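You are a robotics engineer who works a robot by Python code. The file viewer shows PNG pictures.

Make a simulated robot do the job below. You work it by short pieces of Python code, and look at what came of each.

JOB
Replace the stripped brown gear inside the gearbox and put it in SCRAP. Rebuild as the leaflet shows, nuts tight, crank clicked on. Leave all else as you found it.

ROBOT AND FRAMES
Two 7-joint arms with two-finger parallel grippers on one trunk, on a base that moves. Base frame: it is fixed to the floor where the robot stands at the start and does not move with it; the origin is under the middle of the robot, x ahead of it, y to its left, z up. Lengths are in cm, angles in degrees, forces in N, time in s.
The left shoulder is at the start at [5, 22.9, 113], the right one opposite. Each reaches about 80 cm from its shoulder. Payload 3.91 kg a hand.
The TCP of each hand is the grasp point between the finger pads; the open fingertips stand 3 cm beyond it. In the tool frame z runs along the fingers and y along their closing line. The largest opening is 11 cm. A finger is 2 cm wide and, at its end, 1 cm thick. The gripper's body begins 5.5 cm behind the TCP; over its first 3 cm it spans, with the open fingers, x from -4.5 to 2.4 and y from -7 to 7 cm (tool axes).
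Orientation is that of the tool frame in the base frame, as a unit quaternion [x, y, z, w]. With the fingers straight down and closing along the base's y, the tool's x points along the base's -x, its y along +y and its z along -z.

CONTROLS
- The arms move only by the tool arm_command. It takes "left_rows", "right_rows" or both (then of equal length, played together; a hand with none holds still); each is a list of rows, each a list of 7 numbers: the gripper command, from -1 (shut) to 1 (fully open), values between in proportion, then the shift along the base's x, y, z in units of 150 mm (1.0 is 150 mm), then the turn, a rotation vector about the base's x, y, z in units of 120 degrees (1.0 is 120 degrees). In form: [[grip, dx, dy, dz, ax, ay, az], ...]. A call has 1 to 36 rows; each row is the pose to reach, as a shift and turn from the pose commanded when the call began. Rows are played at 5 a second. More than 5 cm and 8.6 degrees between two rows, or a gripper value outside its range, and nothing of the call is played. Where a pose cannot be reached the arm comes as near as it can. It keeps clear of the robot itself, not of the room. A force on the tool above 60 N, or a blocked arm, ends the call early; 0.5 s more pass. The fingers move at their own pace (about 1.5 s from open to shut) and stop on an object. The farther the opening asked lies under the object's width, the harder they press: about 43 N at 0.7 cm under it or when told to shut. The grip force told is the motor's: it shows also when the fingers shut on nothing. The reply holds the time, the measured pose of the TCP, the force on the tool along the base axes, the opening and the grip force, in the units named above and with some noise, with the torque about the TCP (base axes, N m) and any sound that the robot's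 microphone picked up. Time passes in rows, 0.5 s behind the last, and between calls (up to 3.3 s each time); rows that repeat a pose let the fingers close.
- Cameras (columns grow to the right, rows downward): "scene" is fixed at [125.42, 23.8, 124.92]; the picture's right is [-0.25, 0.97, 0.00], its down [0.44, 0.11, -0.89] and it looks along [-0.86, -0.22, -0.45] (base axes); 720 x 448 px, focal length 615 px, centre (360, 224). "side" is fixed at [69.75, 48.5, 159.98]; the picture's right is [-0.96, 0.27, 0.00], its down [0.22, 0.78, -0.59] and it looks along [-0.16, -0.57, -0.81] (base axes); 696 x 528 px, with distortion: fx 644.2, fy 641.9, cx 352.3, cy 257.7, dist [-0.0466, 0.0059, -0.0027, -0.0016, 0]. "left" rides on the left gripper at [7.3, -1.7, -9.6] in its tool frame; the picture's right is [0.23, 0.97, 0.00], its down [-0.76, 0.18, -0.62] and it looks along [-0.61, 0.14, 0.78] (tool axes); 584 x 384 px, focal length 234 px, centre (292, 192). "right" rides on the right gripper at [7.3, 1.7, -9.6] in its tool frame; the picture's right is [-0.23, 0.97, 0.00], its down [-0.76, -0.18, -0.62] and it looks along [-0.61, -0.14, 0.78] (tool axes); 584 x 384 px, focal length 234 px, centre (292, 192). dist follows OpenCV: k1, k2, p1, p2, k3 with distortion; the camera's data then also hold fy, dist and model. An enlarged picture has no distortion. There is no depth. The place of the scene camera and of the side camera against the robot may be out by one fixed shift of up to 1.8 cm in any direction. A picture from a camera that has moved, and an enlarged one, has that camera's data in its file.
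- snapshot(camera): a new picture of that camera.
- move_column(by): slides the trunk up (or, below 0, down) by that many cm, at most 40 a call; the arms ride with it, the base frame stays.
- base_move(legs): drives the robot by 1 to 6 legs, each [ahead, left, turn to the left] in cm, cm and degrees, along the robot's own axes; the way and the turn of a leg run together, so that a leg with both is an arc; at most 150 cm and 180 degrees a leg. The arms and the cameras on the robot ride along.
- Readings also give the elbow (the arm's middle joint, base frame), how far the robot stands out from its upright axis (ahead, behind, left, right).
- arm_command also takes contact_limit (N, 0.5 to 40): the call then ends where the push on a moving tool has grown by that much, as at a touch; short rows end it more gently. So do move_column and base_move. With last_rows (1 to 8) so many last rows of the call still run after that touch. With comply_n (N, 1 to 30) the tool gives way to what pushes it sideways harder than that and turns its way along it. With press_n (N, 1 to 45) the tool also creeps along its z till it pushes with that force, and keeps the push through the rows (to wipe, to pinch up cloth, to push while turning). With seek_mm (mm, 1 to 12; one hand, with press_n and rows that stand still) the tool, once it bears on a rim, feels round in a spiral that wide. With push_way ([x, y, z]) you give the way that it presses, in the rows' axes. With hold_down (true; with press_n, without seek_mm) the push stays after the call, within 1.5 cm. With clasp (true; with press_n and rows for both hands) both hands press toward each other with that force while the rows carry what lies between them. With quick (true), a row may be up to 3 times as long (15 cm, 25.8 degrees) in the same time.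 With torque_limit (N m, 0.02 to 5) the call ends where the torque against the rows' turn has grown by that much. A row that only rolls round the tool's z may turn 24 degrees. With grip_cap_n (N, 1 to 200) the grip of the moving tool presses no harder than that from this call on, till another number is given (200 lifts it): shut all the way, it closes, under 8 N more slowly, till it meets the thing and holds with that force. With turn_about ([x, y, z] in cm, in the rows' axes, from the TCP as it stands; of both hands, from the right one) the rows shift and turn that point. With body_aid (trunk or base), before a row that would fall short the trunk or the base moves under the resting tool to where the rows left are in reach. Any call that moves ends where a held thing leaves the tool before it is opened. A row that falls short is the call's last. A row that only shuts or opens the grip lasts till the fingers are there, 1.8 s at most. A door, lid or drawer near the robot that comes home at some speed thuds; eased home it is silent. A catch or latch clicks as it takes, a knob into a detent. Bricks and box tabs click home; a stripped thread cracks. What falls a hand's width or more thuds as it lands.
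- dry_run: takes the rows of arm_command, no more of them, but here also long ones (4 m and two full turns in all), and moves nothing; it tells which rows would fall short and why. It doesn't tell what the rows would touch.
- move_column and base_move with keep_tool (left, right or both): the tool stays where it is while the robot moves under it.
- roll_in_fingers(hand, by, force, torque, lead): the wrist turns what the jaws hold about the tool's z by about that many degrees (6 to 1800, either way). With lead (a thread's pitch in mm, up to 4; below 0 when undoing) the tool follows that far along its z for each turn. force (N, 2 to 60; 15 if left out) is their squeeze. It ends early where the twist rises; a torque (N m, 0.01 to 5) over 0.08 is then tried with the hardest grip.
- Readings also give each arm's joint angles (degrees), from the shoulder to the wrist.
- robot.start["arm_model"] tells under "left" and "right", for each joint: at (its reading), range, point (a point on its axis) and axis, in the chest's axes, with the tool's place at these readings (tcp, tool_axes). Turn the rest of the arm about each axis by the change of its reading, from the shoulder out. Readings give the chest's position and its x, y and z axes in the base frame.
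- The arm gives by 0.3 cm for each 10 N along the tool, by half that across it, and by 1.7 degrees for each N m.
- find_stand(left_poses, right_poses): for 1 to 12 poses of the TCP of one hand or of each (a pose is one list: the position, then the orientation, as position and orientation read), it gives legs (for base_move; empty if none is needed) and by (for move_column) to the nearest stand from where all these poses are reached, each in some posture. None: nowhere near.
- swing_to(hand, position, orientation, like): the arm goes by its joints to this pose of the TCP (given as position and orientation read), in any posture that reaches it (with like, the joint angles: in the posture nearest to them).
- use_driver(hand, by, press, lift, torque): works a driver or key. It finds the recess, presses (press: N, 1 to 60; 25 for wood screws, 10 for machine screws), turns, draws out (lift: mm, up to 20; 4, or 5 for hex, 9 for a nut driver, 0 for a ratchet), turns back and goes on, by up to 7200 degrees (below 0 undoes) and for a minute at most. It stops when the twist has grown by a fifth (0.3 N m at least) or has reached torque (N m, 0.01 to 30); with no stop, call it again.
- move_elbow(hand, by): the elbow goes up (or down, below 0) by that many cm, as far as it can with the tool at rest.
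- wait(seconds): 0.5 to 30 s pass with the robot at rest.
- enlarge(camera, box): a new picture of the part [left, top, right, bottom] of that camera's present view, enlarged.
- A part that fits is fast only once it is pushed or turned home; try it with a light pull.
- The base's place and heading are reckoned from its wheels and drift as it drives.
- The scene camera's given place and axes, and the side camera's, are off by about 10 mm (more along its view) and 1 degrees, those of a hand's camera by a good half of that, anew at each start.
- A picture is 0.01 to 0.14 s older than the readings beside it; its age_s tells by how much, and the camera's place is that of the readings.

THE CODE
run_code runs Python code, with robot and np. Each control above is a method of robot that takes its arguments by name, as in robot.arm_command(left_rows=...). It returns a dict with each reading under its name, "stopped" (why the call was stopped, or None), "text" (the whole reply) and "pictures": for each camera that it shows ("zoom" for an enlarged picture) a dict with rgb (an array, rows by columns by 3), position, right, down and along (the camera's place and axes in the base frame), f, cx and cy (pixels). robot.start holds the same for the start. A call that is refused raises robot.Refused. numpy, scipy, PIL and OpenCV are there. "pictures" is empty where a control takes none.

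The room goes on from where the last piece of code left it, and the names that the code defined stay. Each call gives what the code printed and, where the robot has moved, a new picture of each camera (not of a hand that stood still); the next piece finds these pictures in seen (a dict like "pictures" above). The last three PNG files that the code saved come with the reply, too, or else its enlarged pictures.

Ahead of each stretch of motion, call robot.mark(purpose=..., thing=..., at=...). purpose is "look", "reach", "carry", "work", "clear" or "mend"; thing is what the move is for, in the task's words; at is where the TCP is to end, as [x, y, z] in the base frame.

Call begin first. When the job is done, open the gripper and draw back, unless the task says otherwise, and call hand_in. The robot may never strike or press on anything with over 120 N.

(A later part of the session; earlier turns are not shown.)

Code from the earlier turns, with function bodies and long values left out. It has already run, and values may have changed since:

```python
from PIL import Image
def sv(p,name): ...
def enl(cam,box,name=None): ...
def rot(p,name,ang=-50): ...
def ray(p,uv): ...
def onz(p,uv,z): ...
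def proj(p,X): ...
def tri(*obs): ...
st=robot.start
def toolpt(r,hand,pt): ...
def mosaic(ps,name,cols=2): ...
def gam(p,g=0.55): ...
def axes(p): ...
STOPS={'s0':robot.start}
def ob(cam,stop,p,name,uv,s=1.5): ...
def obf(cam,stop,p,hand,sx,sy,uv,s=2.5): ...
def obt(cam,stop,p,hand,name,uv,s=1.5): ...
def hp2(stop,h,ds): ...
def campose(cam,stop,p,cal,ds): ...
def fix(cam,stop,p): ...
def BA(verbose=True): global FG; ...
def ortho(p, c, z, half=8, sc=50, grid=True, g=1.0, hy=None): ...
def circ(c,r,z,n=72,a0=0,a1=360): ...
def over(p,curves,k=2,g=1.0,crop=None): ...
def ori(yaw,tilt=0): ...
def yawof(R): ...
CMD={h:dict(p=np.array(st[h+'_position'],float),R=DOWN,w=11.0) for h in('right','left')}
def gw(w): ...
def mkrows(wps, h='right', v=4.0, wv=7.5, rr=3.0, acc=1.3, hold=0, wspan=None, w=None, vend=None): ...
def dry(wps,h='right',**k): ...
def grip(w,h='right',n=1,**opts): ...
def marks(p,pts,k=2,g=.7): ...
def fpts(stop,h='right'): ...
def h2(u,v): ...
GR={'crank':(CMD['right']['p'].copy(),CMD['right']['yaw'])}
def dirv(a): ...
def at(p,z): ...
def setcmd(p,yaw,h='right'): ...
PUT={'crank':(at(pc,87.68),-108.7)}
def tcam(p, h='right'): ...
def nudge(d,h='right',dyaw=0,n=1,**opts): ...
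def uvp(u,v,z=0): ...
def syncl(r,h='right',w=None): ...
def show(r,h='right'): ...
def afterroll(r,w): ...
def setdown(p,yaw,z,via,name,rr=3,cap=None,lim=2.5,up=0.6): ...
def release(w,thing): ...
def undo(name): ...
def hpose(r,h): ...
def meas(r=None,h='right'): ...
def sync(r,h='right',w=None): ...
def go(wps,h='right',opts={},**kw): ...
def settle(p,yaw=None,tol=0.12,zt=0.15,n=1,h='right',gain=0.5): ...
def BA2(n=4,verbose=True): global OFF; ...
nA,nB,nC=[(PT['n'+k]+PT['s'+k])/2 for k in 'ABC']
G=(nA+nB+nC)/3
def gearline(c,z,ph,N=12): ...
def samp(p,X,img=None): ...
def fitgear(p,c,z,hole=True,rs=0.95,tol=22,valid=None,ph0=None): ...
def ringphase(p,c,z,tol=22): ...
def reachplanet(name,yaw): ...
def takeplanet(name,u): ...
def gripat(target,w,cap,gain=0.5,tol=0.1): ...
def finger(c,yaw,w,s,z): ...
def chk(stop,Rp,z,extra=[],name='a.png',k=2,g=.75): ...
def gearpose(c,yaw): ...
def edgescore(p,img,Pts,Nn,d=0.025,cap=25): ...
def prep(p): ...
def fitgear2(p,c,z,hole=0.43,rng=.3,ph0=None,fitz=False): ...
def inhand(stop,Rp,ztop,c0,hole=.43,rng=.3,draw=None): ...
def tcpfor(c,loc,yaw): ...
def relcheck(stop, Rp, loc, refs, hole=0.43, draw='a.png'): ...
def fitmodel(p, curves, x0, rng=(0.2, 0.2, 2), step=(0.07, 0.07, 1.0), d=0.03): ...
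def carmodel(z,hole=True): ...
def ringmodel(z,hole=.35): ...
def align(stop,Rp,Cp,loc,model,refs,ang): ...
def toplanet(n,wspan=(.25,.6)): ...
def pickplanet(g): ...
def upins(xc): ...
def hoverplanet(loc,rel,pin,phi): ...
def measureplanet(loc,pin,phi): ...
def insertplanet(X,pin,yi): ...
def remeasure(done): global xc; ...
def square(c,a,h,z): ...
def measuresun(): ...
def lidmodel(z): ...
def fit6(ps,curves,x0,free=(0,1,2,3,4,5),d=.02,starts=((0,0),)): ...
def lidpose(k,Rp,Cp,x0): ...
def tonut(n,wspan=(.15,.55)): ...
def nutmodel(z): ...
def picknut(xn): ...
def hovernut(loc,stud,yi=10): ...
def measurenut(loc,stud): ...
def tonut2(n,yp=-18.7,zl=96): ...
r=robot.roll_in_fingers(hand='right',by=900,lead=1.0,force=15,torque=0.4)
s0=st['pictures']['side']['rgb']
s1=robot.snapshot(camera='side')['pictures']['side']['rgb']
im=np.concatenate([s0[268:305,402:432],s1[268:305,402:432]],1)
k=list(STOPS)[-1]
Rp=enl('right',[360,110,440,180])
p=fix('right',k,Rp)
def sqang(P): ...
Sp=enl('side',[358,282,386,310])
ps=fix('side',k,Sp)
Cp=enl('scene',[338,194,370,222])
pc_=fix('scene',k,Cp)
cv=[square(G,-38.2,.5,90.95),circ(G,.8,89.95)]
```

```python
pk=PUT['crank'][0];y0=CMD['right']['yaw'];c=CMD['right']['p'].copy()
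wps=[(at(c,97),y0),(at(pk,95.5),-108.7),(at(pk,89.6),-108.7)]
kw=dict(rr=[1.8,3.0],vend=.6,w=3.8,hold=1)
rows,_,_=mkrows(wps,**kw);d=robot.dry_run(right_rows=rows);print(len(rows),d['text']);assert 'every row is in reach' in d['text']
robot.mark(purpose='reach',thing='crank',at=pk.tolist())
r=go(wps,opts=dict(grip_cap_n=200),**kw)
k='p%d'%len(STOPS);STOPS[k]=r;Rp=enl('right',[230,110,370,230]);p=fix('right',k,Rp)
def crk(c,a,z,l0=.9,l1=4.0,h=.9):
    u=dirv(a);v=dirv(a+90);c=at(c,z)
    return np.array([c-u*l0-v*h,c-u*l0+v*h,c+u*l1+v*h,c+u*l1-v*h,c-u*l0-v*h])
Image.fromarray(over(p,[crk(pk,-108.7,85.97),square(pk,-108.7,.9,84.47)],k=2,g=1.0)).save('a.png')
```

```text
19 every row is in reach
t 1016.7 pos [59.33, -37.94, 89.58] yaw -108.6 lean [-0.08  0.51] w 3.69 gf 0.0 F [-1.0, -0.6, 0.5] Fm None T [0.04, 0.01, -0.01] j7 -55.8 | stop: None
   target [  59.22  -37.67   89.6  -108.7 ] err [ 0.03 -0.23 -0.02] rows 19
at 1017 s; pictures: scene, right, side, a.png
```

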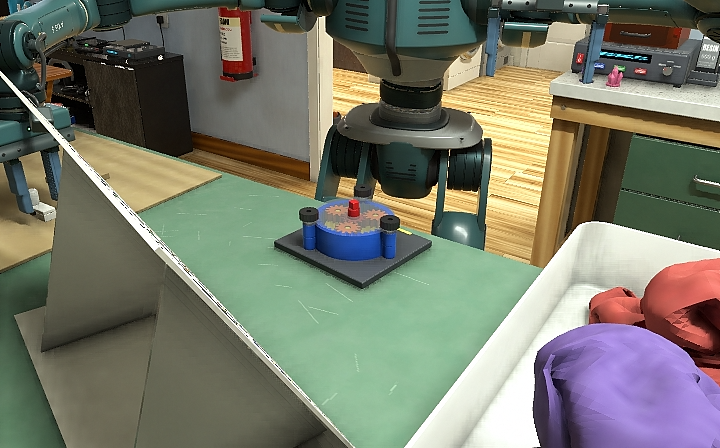

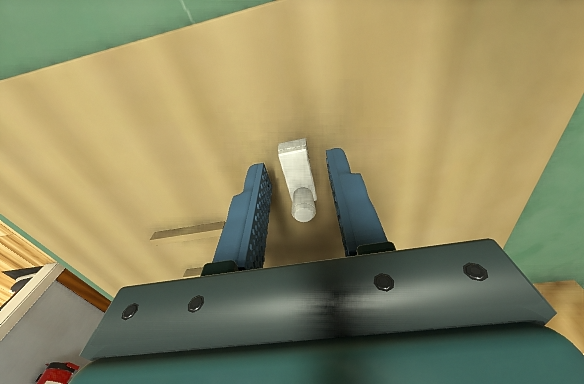

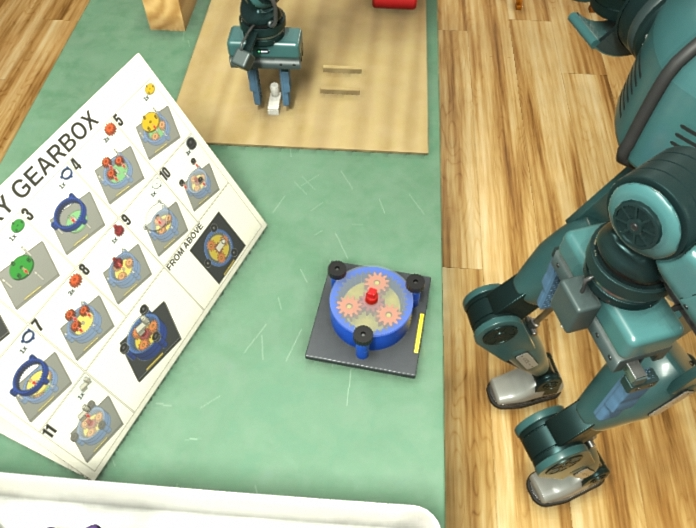

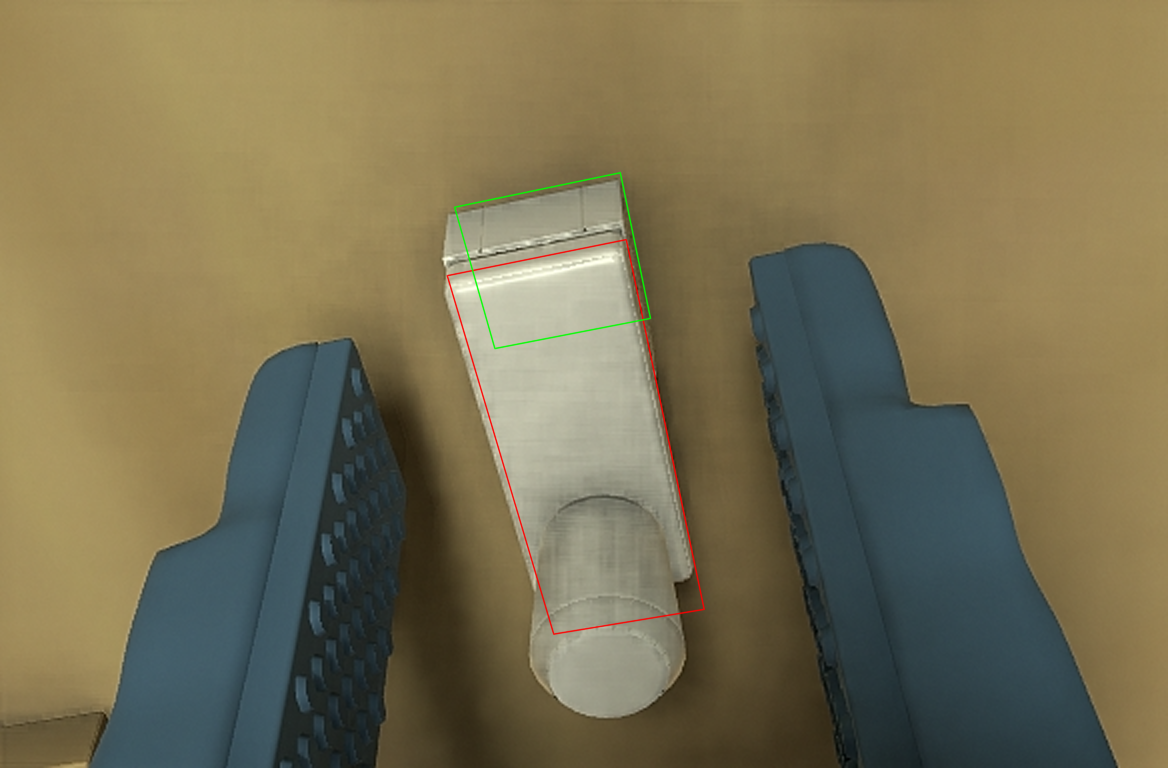

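```python
e=[onz(p,(448/2,214/2),84.47),onz(p,(618/2,180/2),84.47)];m=(e[0]+e[1])/2+dirv(-108.7)*.9
print(e,m,np.linalg.norm(e[0]-e[1]),np.degrees(np.arctan2(*(e[1]-e[0])[1::-1])), m-meas())
d=at(m,0)-at(meas(),0);c=CMD['right']['p'].copy()
r=go([(at(c+0.55*d,87.66),-108.7)],v=.7,acc=.5,vend=.35)
r=grip(0.9,grip_cap_n=38)
k='p%d'%len(STOPS);STOPS[k]=r;Rp=enl('right',[230,110,370,250]);p=fix('right',k,Rp);tt,RR=hp2(k,'right',{})
Image.fromarray(over(p,[crk(tt,-108.7,85.97,l1=3.7),square(tt,-108.7,.9,84.47)],k=2,g=1.0)).save('a.png')
```

```text
[array([ 58.56, -36.57,  84.47]), array([ 60.31, -37.18,  84.47])] [ 59.14 -37.73  84.47] 1.8508835377123993 -19.142452422566773 [-0.11  0.17 -5.11]
t 1018.0 pos [59.35, -37.79, 87.57] yaw -108.6 lean [-0.08  0.51] w 3.69 gf 0.1 F [-0.4, 0.3, 0.0] Fm None T [-0.05, 0.02, 0.04] j7 -55.9 | stop: None
   target [  59.17  -37.66   87.66 -108.7 ] err [ 0.1  -0.09 -0.09] rows 4
t 1019.1 pos [59.34, -37.78, 87.57] yaw -108.6 lean [-0.08  0.51] w 1.77 gf 35.0 F [0.1, 0.1, 0.1] Fm [-0.08, 0.03, 0.14] T [-0.02, 0.0, -0.01] j7 -55.8 | stop: None
at 1019 s; pictures: scene, right, side, a.png
```

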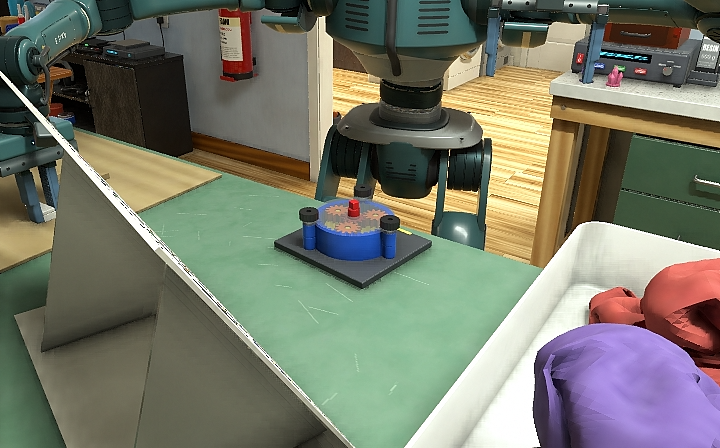

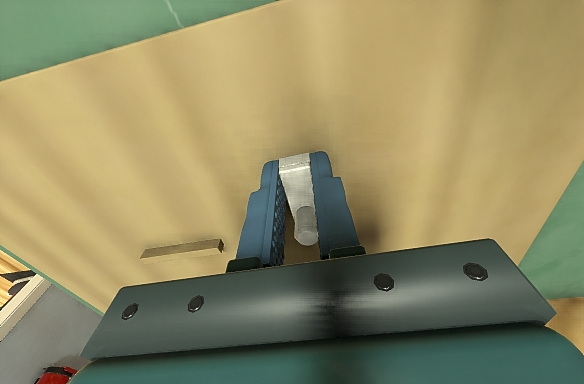

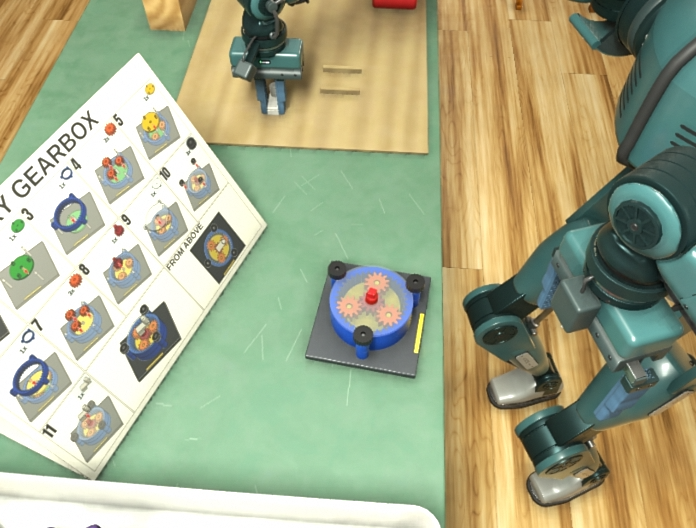

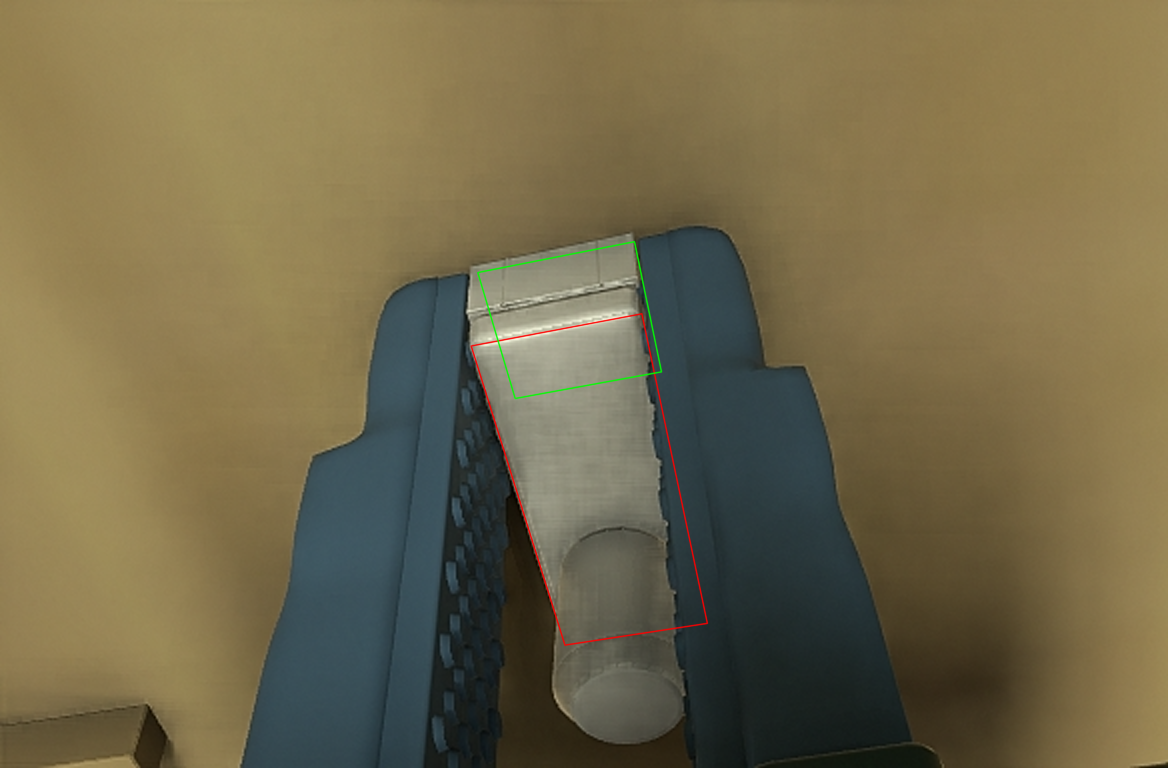

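```python
e=[onz(p,(470/2,268/2),84.47),onz(p,(632/2,234/2),84.47)];w_=np.linalg.norm(e[0]-e[1]);m=(e[0]+e[1])/2+dirv(-108.6)*w_/2
locK=RR.T@(m-tt);print(w_,locK)
yk=-128.0
tp=tcpfor(G,np.array([locK[0],0,locK[2]]),yk);c=CMD['right']['p'].copy();print(tp)
wps=[(at(c,95.5),-108.7),(at(tp,97),yk),(at(tp,94.5),yk)]
kw=dict(rr=[4,1.5],vend=.5,hold=2)
rows,_,_=mkrows(wps,**kw);d=robot.dry_run(right_rows=rows);print(len(rows),d['text']);assert 'every row is in reach' in d['text']
robot.mark(purpose='carry',thing='crank',at=at(tp,93.1).tolist())
r=go(wps,**kw)
k='p%d'%len(STOPS);STOPS[k]=r;tt,RR=hp2(k,'right',{});bk=tt+RR@locK;print('socket bottom',bk)
Rp=enl('right',[255,115,335,185]);p=fix('right',k,Rp)
Sp=enl('side',[350,272,394,316]);ps=fix('side',k,Sp)
Cp=enl('scene',[330,183,378,223]);pc_=fix('scene',k,Cp)
cv=[square(G,-38,.5,90.95),square(bk,yk,.92,bk[2]),circ(G,.8,89.95),circ(G,.8,89.08)]
Image.fromarray(over(p,cv,k=2,g=1)).save('a.png');Image.fromarray(over(ps,cv,k=1,g=1)).save('b.png');Image.fromarray(over(pc_,cv,k=1,g=1)).save('c.png')
```

```text
1.8623289436724741 [ 0.02 -0.02  3.1 ]
[54.83  6.28  0.  ]
20 every row is in reach
t 1023.2 pos [54.93, 6.22, 94.54] yaw -128.0 lean [0.26 0.77] w 1.78 gf 35.0 F [1.1, 0.3, 0.0] Fm [-0.41, 0.25, -0.46] T [0.01, -0.04, -0.01] j7 18.7 | stop: None
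   target [  54.83    6.28   94.5  -128.  ] err [ 0.02 -0.02  0.04] rows 20
socket bottom [54.86  6.33 91.44]
at 1023 s; pictures: scene, right, side, a.png, b.png, c.png
```

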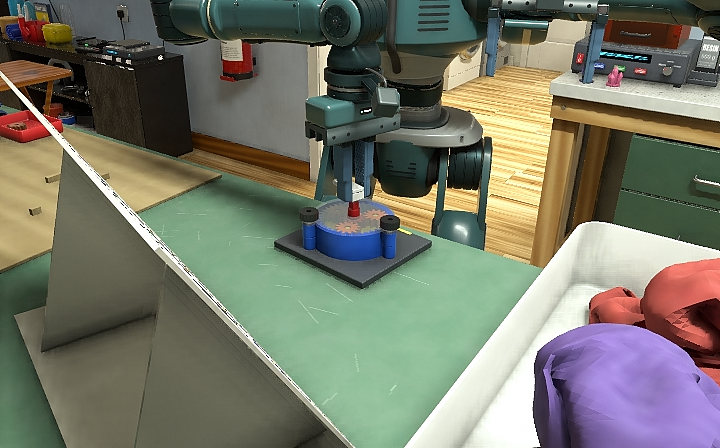

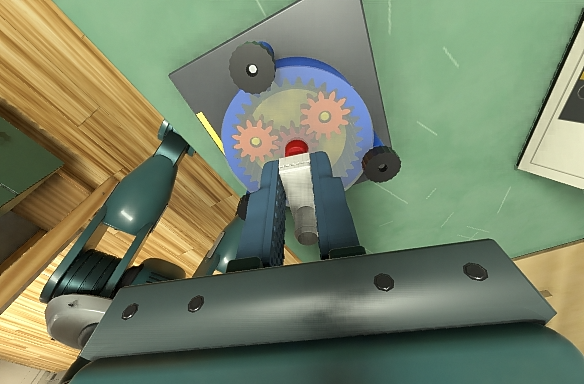

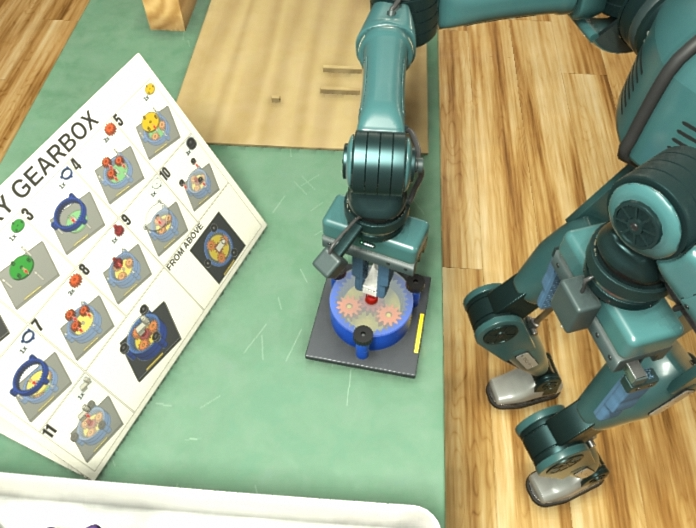

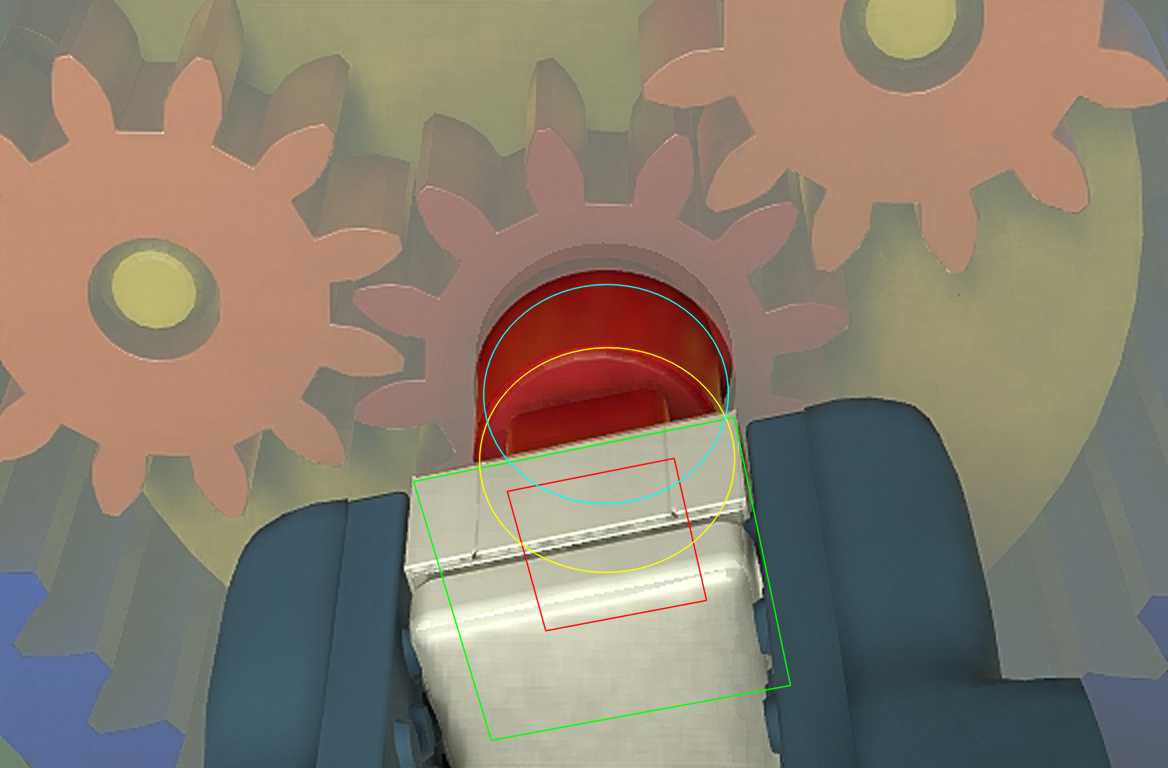

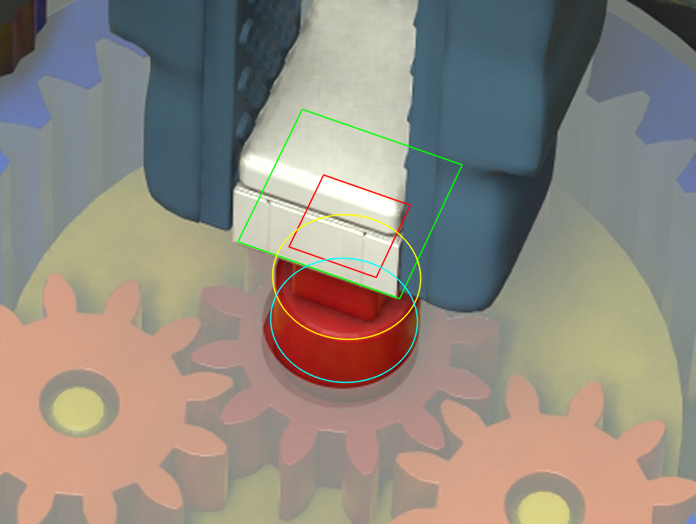

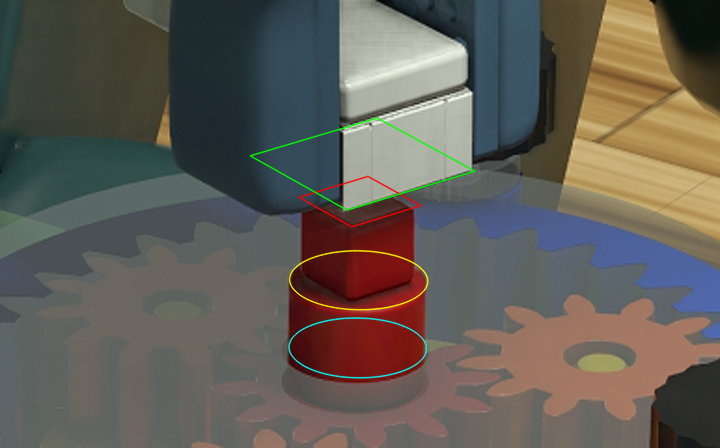

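```python
c=CMD['right']['p'].copy();t=c+np.array([-.03,-.02,0])
robot.mark(purpose='carry',thing='crank',at=at(t,93.1).tolist())
r=go([(at(t,92.95),yk)],v=.3,acc=.3,vend=.2,opts=dict(contact_limit=6))
k='p%d'%len(STOPS);STOPS[k]=r;tt,RR=hp2(k,'right',{});bk=tt+RR@locK;print('socket bottom',bk)
enl('right',[255,115,335,185],'a.png');enl('side',[350,272,394,316],'b.png');enl('scene',[330,183,378,223],'c.png')
```

```text
t 1024.9 pos [54.89, 6.17, 93.04] yaw -128.0 lean [0.31 0.66] w 1.78 gf 35.1 F [-0.8, -1.1, 1.8] Fm None T [-0.08, 0.01, 0.0] j7 18.6 | stop: None
   > heard: snap
   target [  54.81    6.26   92.95 -128.  ] err [ 0.   -0.05  0.09] rows 6
socket bottom [54.82  6.27 89.94]
at 1025 s; pictures: scene, right, side, a.png, b.png, c.png
```

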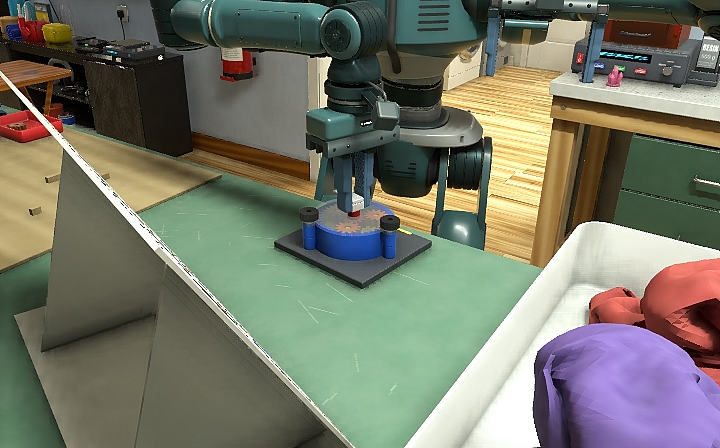

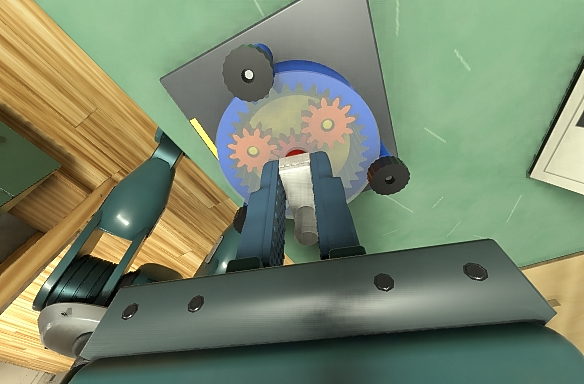

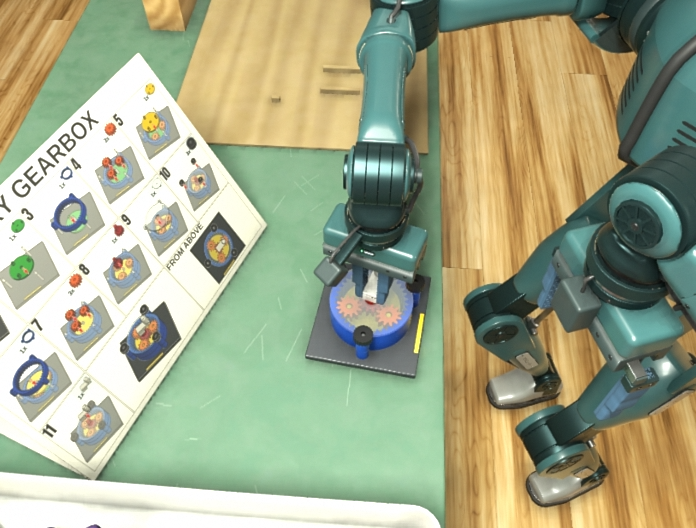

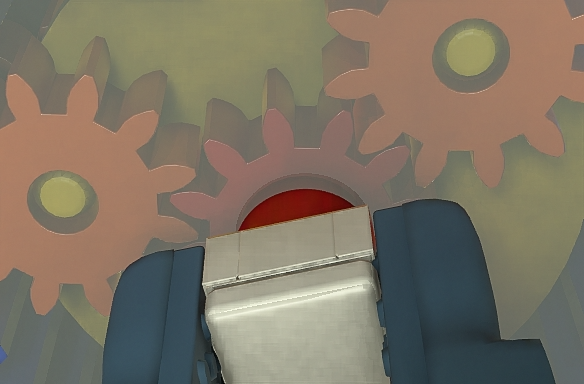

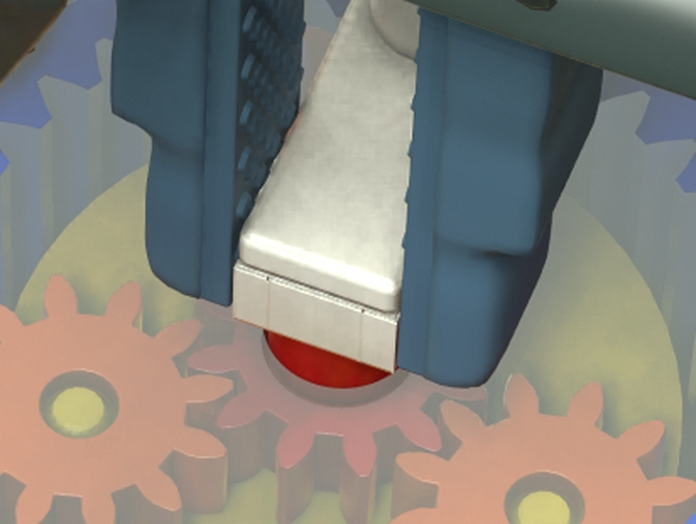

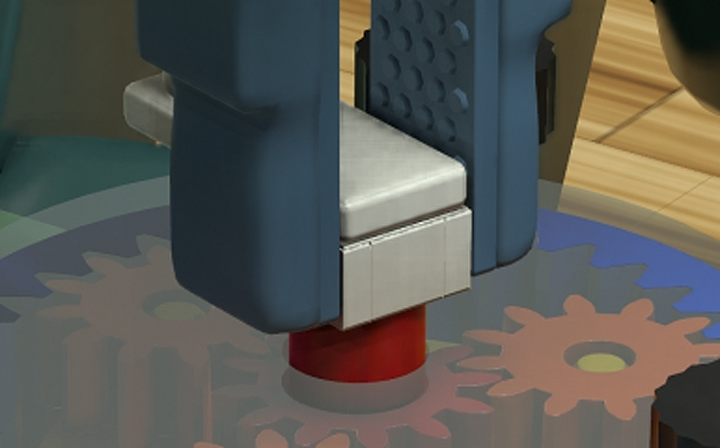

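```python
Sp=enl('side',[350,272,394,316]);ps=fix('side',k,Sp);Cp=enl('scene',[330,183,378,223]);pc_=fix('scene',k,Cp)
print(tri((ps,(233,319)),(pc_,(343,331))),tri((ps,(393,373)),(pc_,(471,289))))
print(r['text'][-600:])
# start picture: crank socket's near bottom corner
p0=fix('scene',k,st['pictures']['scene'])
cv=[square(G,-116.8,.92,89.95)]
Image.fromarray(over(p0,cv,k=16,g=.9,crop=(335,190,375,220))).save('a.png')
Image.fromarray(over(pc_,[square(G,-128,.92,89.95)],k=1,g=1)).save('b.png')
```

```text
(array([56.17,  6.48, 89.92]), [0.01, 0.01]) (array([54.71,  7.61, 89.94]), [0.0, 0.0])
54.89, 6.17, 93.04]
right_orientation: [0.899, 0.438, 0.005, -0.004]
right_wrist_force: [-0.8, -1.1, 1.8]
right_torque: [-0.08, 0.01, 0.0]
right_width: 1.78
right_grasp_force: 35.1
right_joint angles: [85.0, 8.7, -85.7, 79.5, -95.6, 91.8, 18.6]
right_elbow: [43.06, -21.88, 111.1]
right joints allow a turn about the tool's z of: [150.0, -190.0]
trunk travel left (down, up): [-35.5, 14.8]
robot x, y, heading: [7.07, 3.68, -0.0]
stands out: [56.2, 29.5, 54.8, 31.5]
chest position: [7.15, 4.01, 113.55]
chest axes: [[1.0, 0.0001, 0.0003], [-0.0001, 1.0, 0.0001], [-0.0003, -0.0001, 1.0]]
heard: snap
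at 1025 s; pictures: a.png, b.png
```

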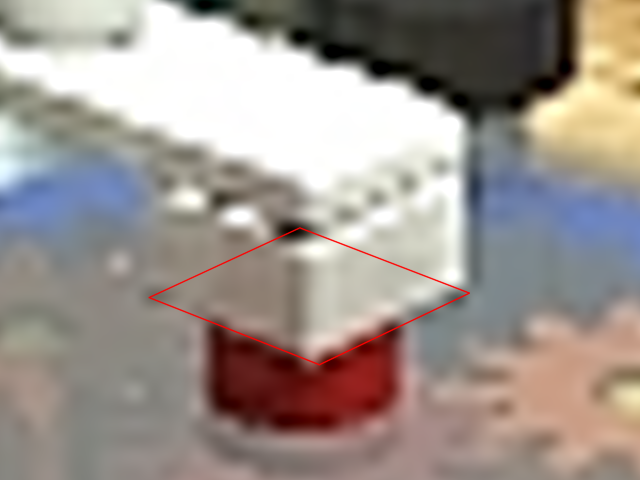

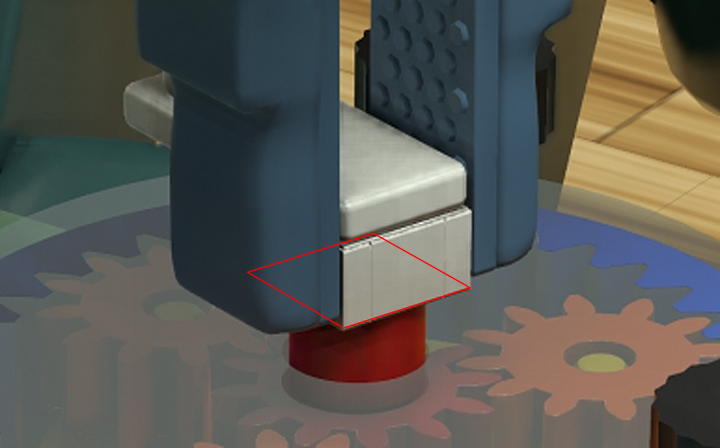

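```python
c=CMD['right']['p'].copy();end=np.array([46,-16,106.])
robot.mark(purpose='clear',thing='crank',at=end.tolist())
r=grip(3.8,grip_cap_n=200)
wps=[(at(c,101),yk),(end,-90)]
kw=dict(rr=3.0,w=11,wspan=(.3,1.0),vend=1.0)
rows,_,_=mkrows(wps,**kw);d=robot.dry_run(right_rows=rows);print(len(rows),d['text']);assert 'every row is in reach' in d['text']
r=go(wps,**kw)
enl('scene',[290,170,420,255],'a.png');enl('side',[300,250,440,385],'b.png');enl('scene',[0,95,90,151],'c.png')
```

```text
t 1025.4 pos [54.89, 6.18, 93.04] yaw -128.0 lean [0.31 0.66] w 3.79 gf 0.1 F [0.2, -0.2, 0.7] Fm [-0.43, 0.0, 0.47] T [-0.03, 0.0, 0.01] j7 18.6 | stop: None
11 every row is in reach
t 1028.1 pos [46.1, -16.08, 106.01] yaw -89.8 lean [-0.57  0.73] w 11.01 gf 0.0 F [-0.1, -0.6, 0.1] Fm None T [0.0, 0.01, -0.01] j7 -23.9 | stop: None
   target [ 46. -16. 106. -90.] err [ 0.02 -0.04  0.01] rows 11
at 1028 s; pictures: scene, right, side, a.png, b.png, c.png
```

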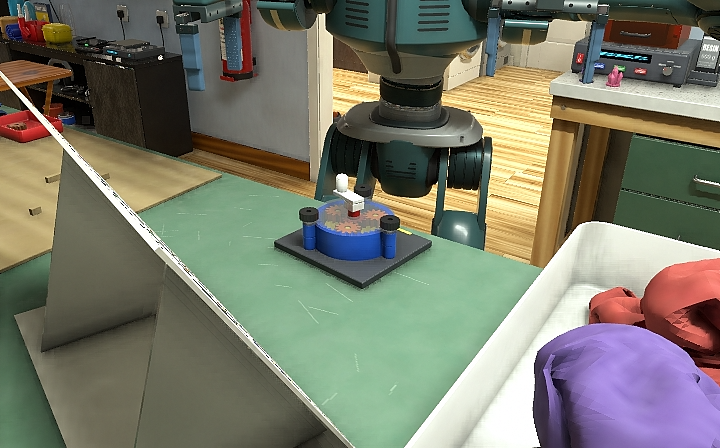

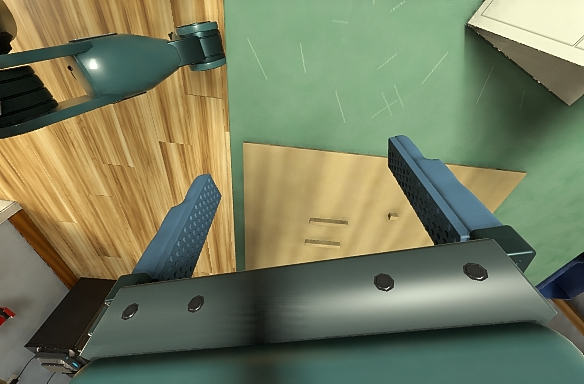

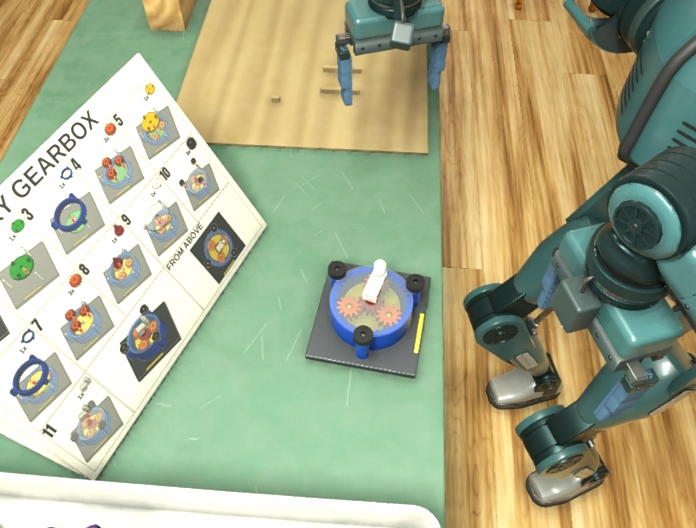

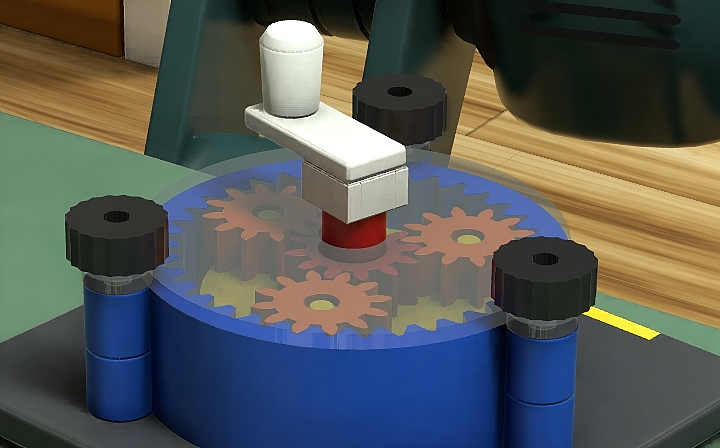

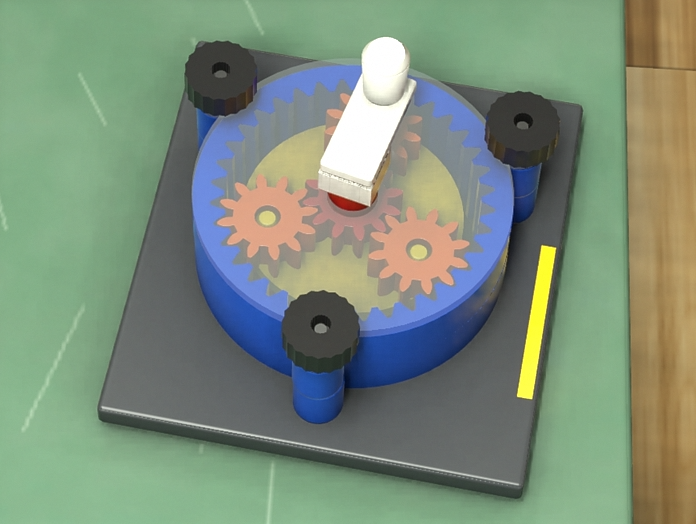

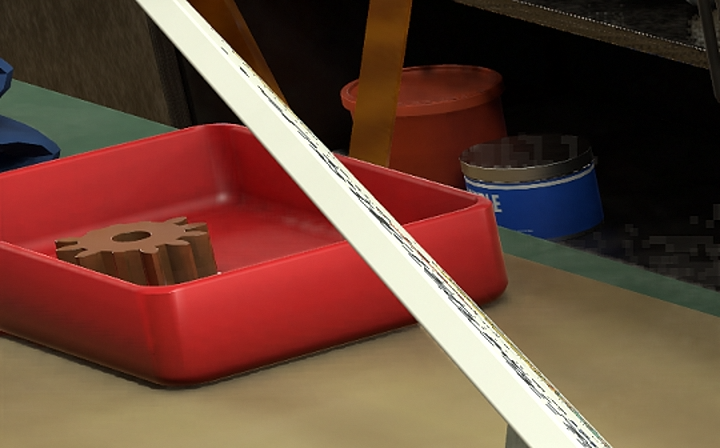

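```python
for cam,n in (('scene','a.png'),('side','b.png')):
    s0=st['pictures'][cam]['rgb'];s1=robot.snapshot(camera=cam)['pictures'][cam]['rgb']
    Image.fromarray(np.concatenate([s0,s1],1)).save(n)
s0=st['pictures']['scene']['rgb'];s1=robot.snapshot(camera='scene')['pictures']['scene']['rgb']
Image.fromarray(np.concatenate([s0[168:265,290:410],s1[168:265,290:410]],1)).resize((240*6,97*6),Image.BICUBIC).save('c.png')
```

```text
at 1028 s; pictures: a.png, b.png, c.png
```

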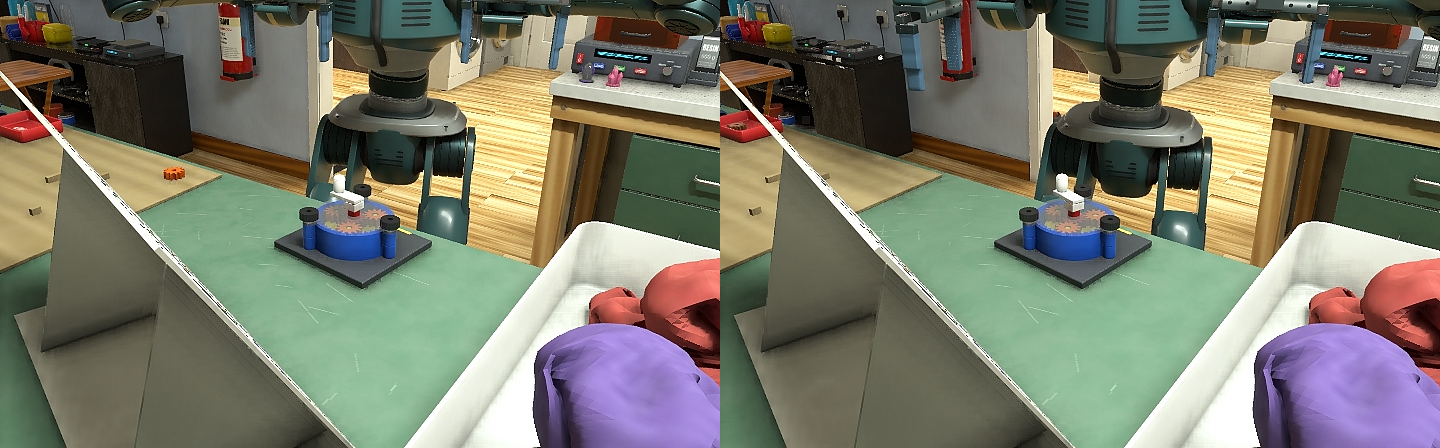

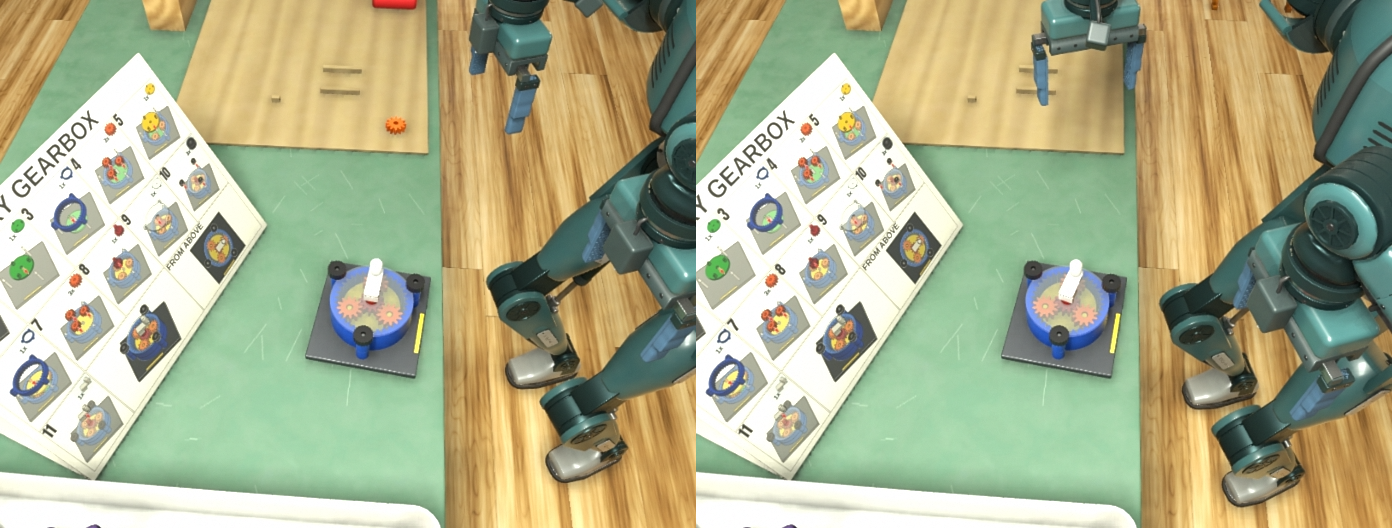

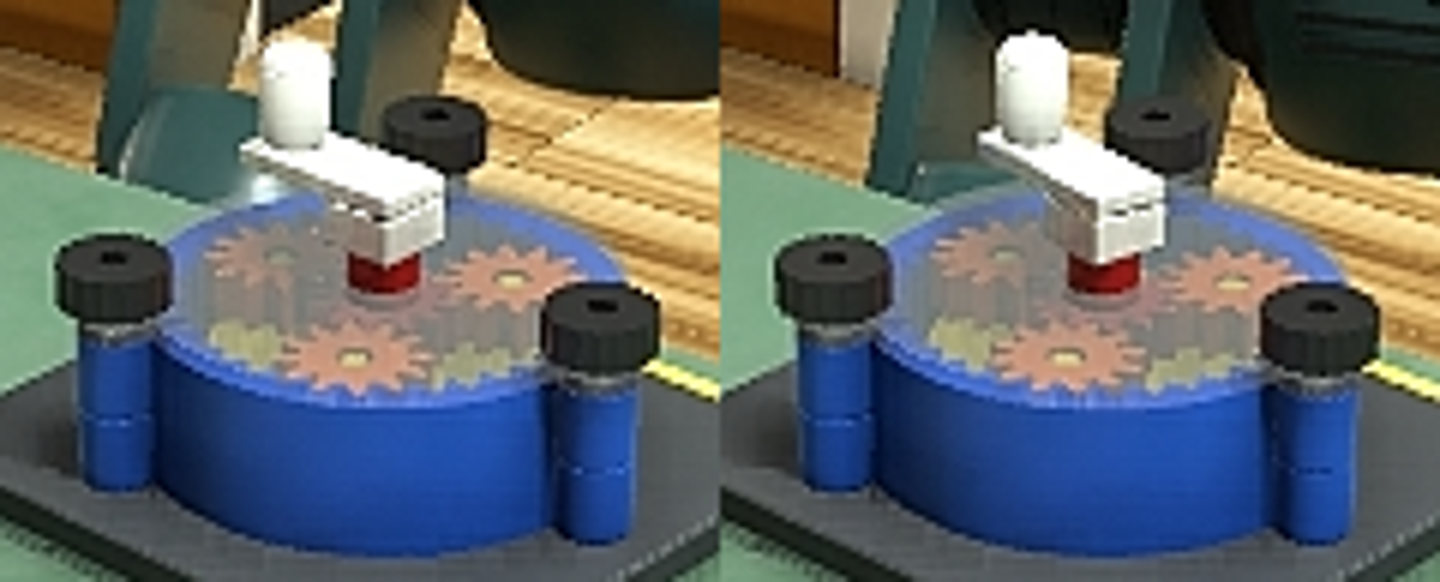

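Request:
hand_in()

```text
Handed in.
```

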